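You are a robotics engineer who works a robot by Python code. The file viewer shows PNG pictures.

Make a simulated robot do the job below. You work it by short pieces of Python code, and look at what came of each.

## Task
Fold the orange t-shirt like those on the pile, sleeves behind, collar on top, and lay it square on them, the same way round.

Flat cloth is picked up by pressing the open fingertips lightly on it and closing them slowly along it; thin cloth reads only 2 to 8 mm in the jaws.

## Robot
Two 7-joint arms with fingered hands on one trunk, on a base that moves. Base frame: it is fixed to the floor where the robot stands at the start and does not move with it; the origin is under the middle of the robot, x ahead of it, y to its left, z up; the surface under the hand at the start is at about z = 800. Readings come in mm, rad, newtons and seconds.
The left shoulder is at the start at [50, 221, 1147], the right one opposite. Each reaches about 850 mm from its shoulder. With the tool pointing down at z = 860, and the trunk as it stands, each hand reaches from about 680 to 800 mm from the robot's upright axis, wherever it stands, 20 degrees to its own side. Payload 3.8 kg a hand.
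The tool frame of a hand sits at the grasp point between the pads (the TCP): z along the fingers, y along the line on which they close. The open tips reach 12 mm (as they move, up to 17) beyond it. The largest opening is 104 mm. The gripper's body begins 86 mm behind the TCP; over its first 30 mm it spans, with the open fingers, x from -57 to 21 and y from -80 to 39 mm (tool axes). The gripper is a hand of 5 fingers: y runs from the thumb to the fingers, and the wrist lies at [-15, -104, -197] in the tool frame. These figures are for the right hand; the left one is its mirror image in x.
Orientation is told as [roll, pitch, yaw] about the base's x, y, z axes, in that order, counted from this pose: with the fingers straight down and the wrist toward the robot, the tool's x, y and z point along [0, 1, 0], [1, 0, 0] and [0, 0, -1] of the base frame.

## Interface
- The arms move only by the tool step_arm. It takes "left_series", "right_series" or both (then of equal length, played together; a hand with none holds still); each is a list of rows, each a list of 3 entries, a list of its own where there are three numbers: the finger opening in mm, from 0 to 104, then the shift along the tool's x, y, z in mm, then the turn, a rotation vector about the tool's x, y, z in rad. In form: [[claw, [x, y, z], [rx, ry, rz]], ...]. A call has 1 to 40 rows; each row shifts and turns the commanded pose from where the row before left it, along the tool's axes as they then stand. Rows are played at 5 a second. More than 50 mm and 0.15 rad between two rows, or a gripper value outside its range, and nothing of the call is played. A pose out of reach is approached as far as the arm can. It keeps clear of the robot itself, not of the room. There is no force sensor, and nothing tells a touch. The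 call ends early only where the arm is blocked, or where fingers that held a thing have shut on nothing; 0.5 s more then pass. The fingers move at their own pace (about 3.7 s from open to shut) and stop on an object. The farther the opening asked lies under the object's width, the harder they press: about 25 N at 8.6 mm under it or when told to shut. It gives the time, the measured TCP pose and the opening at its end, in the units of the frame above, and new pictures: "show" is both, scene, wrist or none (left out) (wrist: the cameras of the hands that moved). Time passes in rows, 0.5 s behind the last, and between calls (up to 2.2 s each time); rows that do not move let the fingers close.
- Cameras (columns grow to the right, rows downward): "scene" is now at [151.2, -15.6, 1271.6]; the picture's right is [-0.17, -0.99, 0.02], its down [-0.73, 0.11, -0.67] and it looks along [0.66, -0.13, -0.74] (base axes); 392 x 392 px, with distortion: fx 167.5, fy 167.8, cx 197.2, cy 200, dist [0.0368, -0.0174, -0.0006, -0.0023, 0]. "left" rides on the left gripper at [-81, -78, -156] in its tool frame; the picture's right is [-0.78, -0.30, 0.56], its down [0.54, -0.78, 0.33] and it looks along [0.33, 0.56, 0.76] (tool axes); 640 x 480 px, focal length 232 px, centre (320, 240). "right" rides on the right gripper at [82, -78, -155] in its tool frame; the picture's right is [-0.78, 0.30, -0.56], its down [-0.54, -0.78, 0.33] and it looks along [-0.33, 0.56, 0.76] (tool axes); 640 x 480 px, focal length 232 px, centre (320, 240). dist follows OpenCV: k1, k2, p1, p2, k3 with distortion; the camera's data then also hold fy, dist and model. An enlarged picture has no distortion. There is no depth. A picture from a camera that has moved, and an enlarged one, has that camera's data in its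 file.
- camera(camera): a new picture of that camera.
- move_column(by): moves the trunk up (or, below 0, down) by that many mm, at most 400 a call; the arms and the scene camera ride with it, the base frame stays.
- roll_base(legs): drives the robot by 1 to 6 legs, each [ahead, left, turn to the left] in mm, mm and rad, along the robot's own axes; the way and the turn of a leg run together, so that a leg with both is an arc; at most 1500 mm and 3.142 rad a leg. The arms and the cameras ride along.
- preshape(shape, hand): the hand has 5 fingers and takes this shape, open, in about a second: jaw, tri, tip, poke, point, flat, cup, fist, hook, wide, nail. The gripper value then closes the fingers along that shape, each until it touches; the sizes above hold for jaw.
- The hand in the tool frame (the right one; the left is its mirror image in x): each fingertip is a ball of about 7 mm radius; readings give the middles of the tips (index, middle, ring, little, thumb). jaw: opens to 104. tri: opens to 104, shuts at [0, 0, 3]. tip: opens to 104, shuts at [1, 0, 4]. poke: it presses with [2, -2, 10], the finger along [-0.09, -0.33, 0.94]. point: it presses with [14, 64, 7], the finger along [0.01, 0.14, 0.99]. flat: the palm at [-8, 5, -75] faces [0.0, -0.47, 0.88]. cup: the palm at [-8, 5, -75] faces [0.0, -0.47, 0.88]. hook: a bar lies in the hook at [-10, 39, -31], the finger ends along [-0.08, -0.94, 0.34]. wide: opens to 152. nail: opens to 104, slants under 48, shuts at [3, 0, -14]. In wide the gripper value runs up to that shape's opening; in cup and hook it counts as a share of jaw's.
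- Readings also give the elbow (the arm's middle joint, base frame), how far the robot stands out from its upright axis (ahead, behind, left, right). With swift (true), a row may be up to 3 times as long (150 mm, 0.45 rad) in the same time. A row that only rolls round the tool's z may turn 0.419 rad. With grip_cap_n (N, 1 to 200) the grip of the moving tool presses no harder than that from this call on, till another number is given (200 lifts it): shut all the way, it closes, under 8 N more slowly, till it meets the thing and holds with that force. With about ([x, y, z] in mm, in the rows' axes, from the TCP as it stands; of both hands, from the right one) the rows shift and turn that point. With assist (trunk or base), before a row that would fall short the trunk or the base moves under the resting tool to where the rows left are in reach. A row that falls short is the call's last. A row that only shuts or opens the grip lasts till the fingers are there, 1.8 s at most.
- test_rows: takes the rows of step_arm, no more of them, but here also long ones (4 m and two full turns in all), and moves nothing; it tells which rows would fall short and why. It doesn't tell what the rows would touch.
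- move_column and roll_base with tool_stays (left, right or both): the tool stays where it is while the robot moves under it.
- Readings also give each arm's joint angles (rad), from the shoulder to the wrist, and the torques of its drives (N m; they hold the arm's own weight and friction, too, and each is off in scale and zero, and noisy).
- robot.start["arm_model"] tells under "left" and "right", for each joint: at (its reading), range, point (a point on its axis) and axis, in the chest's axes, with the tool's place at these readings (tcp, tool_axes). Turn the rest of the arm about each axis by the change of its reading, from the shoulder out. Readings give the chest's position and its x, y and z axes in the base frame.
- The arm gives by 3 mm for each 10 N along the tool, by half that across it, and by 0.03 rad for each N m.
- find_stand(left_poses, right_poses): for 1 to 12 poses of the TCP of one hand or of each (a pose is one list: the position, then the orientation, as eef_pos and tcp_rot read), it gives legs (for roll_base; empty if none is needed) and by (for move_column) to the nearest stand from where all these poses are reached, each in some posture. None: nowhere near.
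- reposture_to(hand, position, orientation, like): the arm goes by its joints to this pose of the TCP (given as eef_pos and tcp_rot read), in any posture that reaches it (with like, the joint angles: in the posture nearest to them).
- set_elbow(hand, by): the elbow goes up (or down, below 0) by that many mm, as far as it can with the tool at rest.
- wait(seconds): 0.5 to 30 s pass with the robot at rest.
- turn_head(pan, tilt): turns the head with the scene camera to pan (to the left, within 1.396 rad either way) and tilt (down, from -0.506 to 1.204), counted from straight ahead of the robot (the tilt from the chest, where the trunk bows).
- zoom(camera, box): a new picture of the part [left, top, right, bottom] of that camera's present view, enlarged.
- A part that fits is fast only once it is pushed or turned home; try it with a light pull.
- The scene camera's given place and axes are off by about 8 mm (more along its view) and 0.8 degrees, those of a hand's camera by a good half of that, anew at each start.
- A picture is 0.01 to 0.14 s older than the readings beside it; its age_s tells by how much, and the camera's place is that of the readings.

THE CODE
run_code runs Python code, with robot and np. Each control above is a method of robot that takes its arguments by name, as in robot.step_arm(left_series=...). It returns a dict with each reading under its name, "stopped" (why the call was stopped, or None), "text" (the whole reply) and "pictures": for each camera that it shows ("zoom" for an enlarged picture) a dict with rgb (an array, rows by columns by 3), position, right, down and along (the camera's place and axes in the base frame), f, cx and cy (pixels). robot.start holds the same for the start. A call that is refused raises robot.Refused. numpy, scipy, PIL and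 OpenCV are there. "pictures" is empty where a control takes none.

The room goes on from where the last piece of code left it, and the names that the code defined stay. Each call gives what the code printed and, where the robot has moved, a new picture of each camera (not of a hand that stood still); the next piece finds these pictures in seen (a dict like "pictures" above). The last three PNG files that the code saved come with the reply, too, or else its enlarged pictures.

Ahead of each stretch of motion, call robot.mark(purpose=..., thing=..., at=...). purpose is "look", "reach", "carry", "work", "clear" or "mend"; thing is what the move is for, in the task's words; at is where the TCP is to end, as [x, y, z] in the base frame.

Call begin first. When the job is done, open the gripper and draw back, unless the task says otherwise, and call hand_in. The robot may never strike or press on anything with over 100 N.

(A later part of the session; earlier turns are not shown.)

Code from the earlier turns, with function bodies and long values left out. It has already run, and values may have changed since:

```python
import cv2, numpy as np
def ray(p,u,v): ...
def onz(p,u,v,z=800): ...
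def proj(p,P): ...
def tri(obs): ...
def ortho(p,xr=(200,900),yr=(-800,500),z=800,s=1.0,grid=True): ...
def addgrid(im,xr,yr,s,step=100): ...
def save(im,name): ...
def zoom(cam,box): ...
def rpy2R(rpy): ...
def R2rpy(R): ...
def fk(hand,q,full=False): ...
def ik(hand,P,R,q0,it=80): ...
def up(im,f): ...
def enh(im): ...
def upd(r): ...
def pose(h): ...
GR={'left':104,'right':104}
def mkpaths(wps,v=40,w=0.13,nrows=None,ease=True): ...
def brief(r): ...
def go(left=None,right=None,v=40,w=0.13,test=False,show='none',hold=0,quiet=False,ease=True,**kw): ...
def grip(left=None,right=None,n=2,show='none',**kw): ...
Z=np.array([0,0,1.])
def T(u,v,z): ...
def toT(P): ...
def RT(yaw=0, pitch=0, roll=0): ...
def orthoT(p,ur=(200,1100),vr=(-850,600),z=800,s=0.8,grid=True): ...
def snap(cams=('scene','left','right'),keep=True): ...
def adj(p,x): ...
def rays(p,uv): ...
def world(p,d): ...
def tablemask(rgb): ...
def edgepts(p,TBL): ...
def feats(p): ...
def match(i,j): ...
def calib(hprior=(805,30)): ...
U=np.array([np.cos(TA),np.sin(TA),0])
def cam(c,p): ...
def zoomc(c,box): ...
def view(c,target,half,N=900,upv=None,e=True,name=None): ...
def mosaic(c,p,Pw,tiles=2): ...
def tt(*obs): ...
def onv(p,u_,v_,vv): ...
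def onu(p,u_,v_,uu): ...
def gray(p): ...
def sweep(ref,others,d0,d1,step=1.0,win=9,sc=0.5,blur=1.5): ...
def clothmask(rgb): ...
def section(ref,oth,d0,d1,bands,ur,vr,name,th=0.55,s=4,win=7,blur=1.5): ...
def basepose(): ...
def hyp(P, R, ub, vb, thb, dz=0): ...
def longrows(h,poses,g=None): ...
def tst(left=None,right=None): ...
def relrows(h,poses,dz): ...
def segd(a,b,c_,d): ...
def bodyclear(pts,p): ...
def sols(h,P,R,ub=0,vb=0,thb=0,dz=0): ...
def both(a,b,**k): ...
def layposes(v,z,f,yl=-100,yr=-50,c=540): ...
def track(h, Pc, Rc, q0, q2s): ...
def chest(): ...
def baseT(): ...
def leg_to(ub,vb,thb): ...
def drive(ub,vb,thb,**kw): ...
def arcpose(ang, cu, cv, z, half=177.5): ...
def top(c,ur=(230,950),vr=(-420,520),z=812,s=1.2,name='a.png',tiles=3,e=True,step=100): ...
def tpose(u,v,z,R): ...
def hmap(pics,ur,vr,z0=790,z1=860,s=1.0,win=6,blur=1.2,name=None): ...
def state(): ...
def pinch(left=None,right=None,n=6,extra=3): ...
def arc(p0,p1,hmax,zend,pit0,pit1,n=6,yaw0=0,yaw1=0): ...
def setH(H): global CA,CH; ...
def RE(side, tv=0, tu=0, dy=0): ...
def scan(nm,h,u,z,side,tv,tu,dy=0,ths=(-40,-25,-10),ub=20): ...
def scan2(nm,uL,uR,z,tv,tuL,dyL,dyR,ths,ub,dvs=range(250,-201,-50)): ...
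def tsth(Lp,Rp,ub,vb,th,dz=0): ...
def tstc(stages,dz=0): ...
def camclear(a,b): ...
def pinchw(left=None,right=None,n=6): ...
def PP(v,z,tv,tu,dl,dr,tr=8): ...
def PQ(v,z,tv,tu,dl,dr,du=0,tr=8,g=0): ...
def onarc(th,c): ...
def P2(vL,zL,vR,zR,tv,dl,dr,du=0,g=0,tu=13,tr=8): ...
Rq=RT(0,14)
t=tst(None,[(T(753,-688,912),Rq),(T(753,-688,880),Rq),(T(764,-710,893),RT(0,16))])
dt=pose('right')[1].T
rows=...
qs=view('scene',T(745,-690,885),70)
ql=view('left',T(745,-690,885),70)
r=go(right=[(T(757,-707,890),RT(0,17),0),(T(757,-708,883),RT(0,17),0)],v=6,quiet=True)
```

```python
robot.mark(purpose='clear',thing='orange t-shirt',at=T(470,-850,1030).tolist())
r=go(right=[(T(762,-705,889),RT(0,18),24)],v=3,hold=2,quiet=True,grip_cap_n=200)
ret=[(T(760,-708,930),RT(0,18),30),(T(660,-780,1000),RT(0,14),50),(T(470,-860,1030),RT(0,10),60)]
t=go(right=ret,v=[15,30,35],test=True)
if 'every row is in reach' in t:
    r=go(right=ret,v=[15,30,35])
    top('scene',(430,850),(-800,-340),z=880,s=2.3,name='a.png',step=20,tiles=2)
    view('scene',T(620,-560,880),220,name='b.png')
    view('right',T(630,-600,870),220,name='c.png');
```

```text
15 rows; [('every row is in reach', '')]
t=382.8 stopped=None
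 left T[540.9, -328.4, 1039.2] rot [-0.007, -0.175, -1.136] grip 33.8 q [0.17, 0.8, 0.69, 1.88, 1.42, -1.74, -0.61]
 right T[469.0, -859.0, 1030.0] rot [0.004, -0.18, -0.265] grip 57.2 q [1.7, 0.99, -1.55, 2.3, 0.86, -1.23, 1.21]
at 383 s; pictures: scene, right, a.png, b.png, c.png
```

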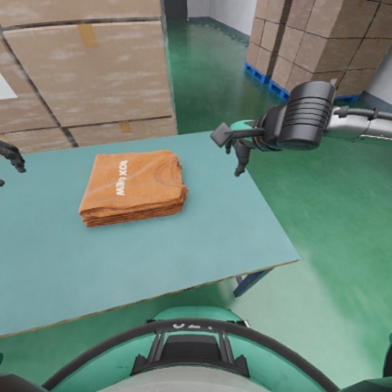

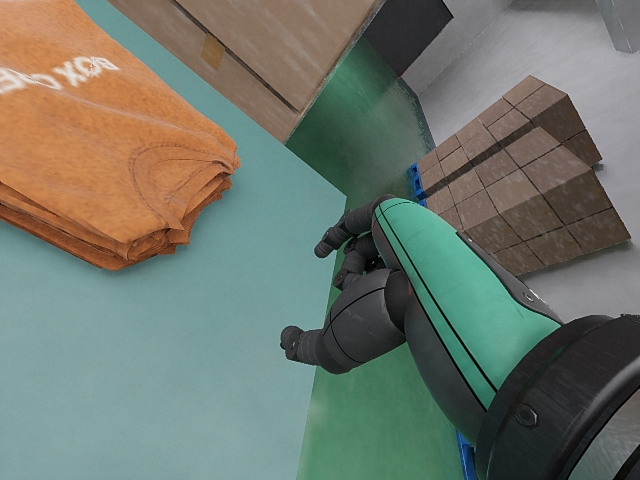

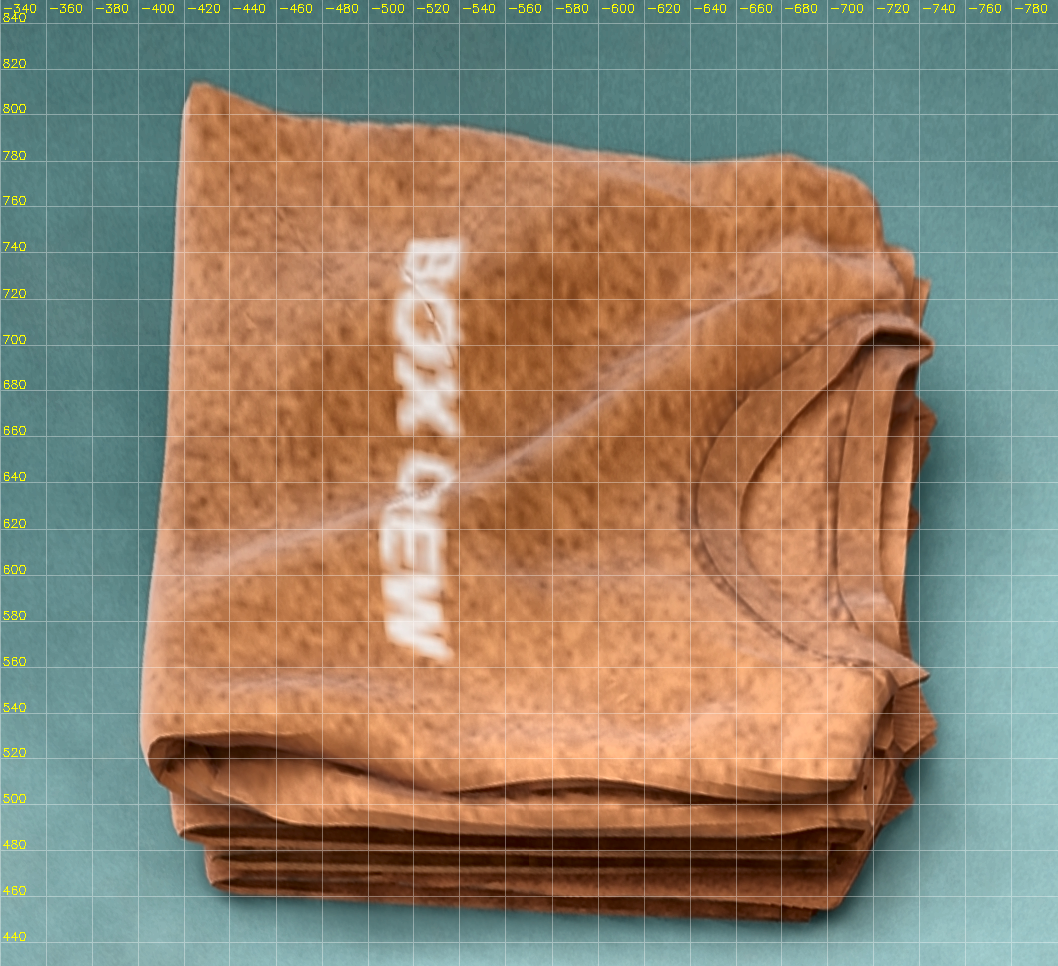

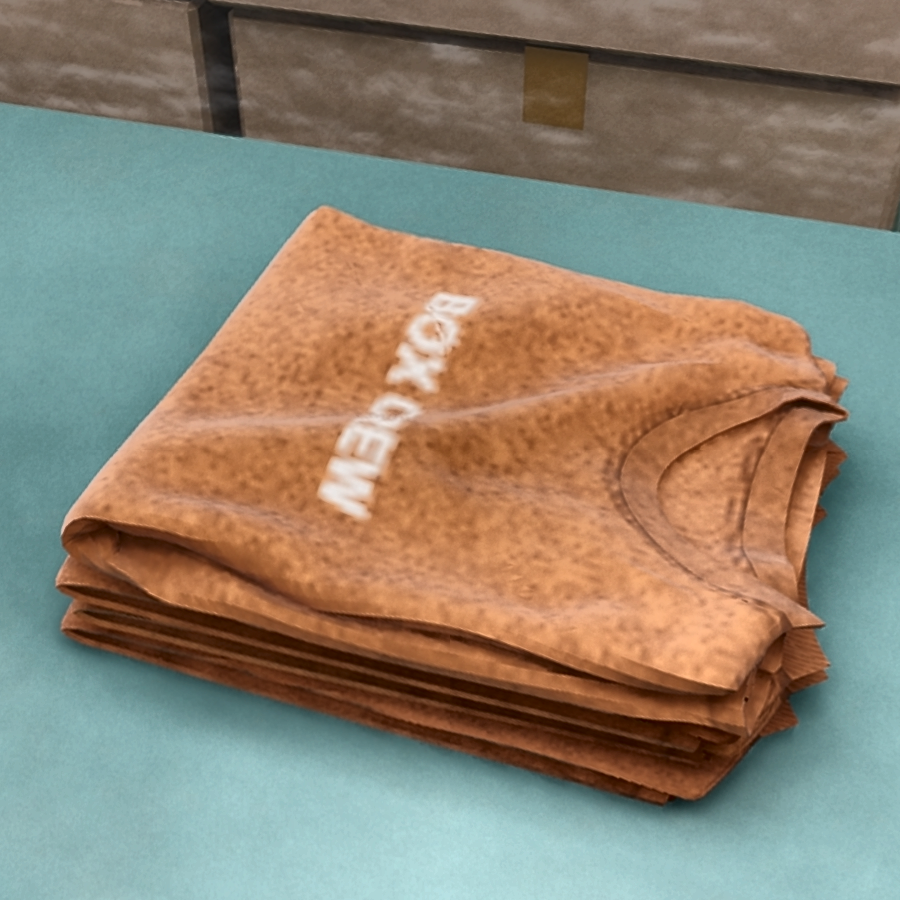

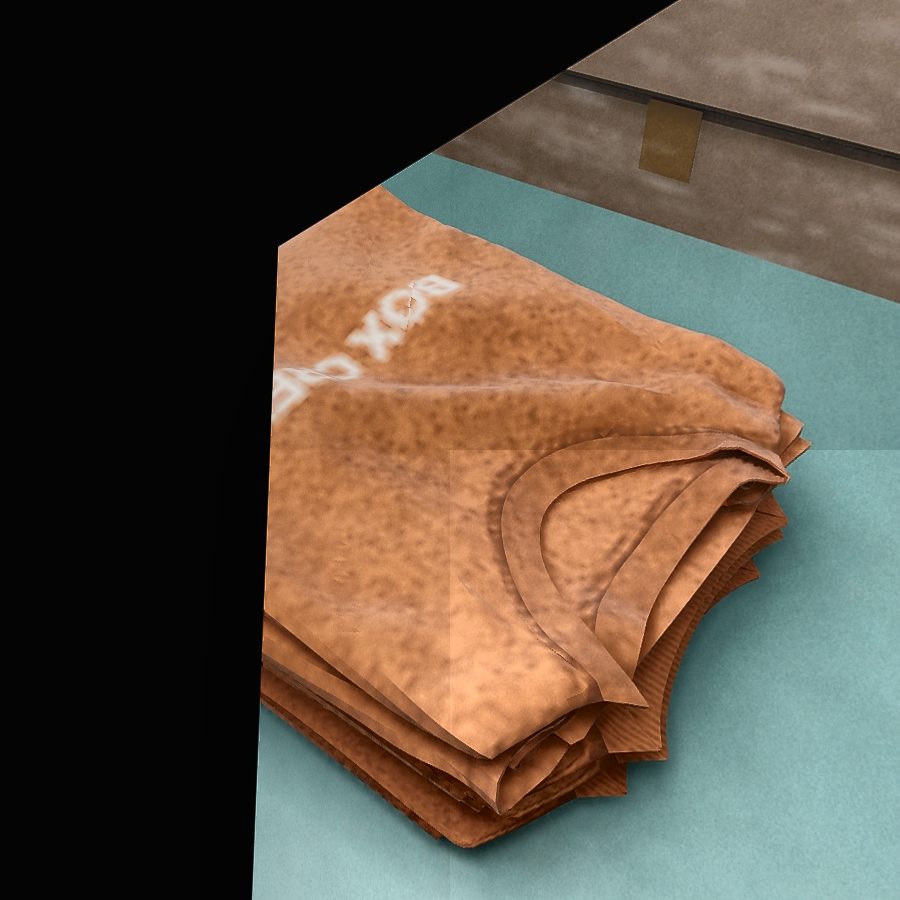

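```python
view('left',T(630,-500,860),220,name='a.png')
top('left',(430,850),(-800,-340),z=880,s=2.3,name='b.png',step=20,tiles=2)
```

```text
at 383 s; pictures: a.png, b.png
```

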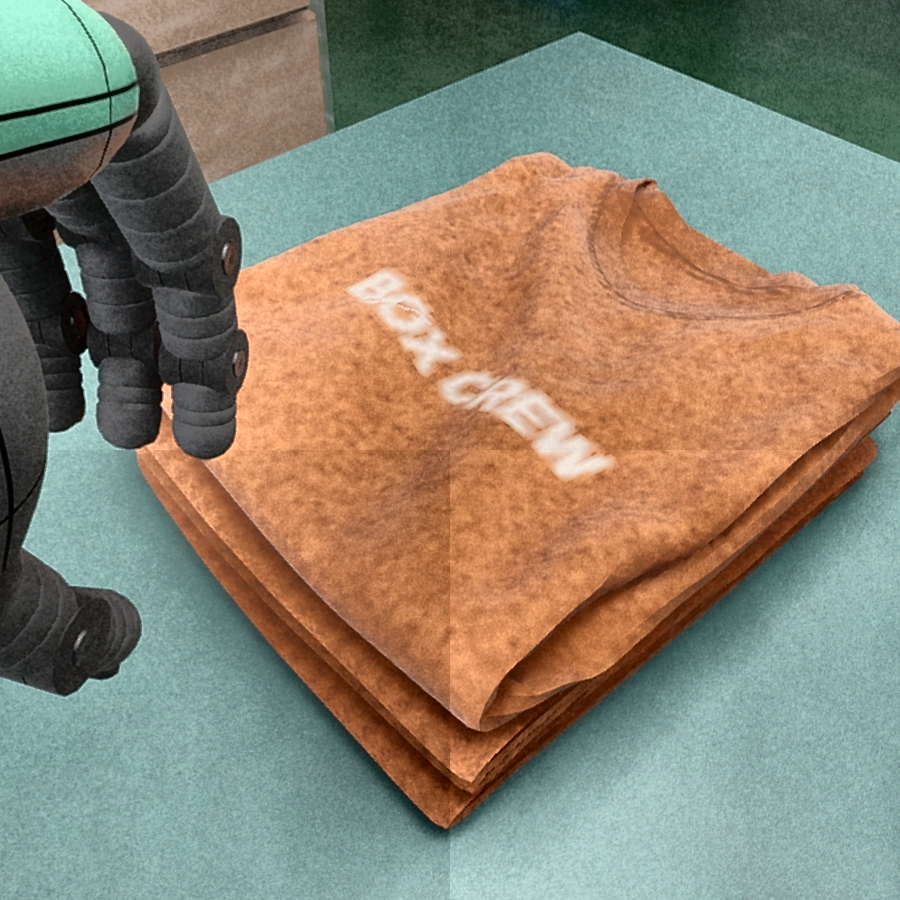

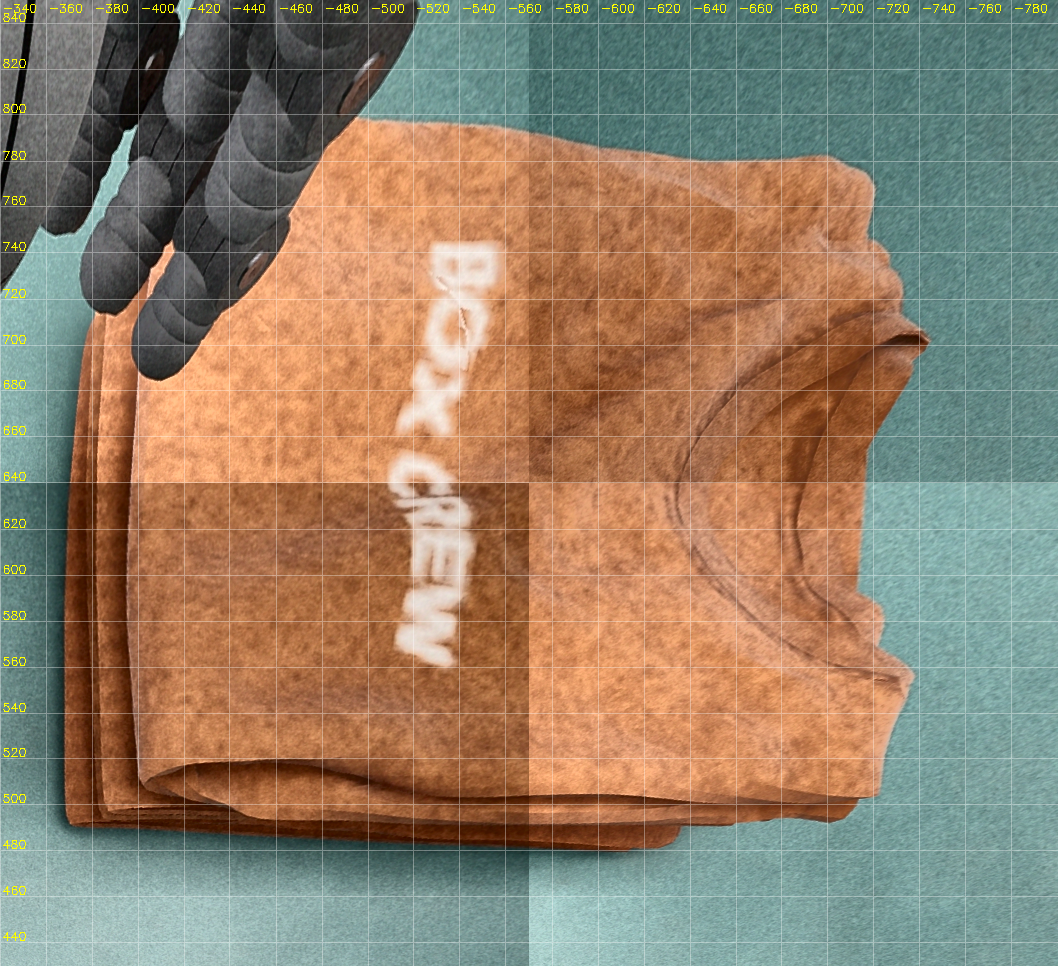

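Request:
hand_in()

```text
Handed in.
```

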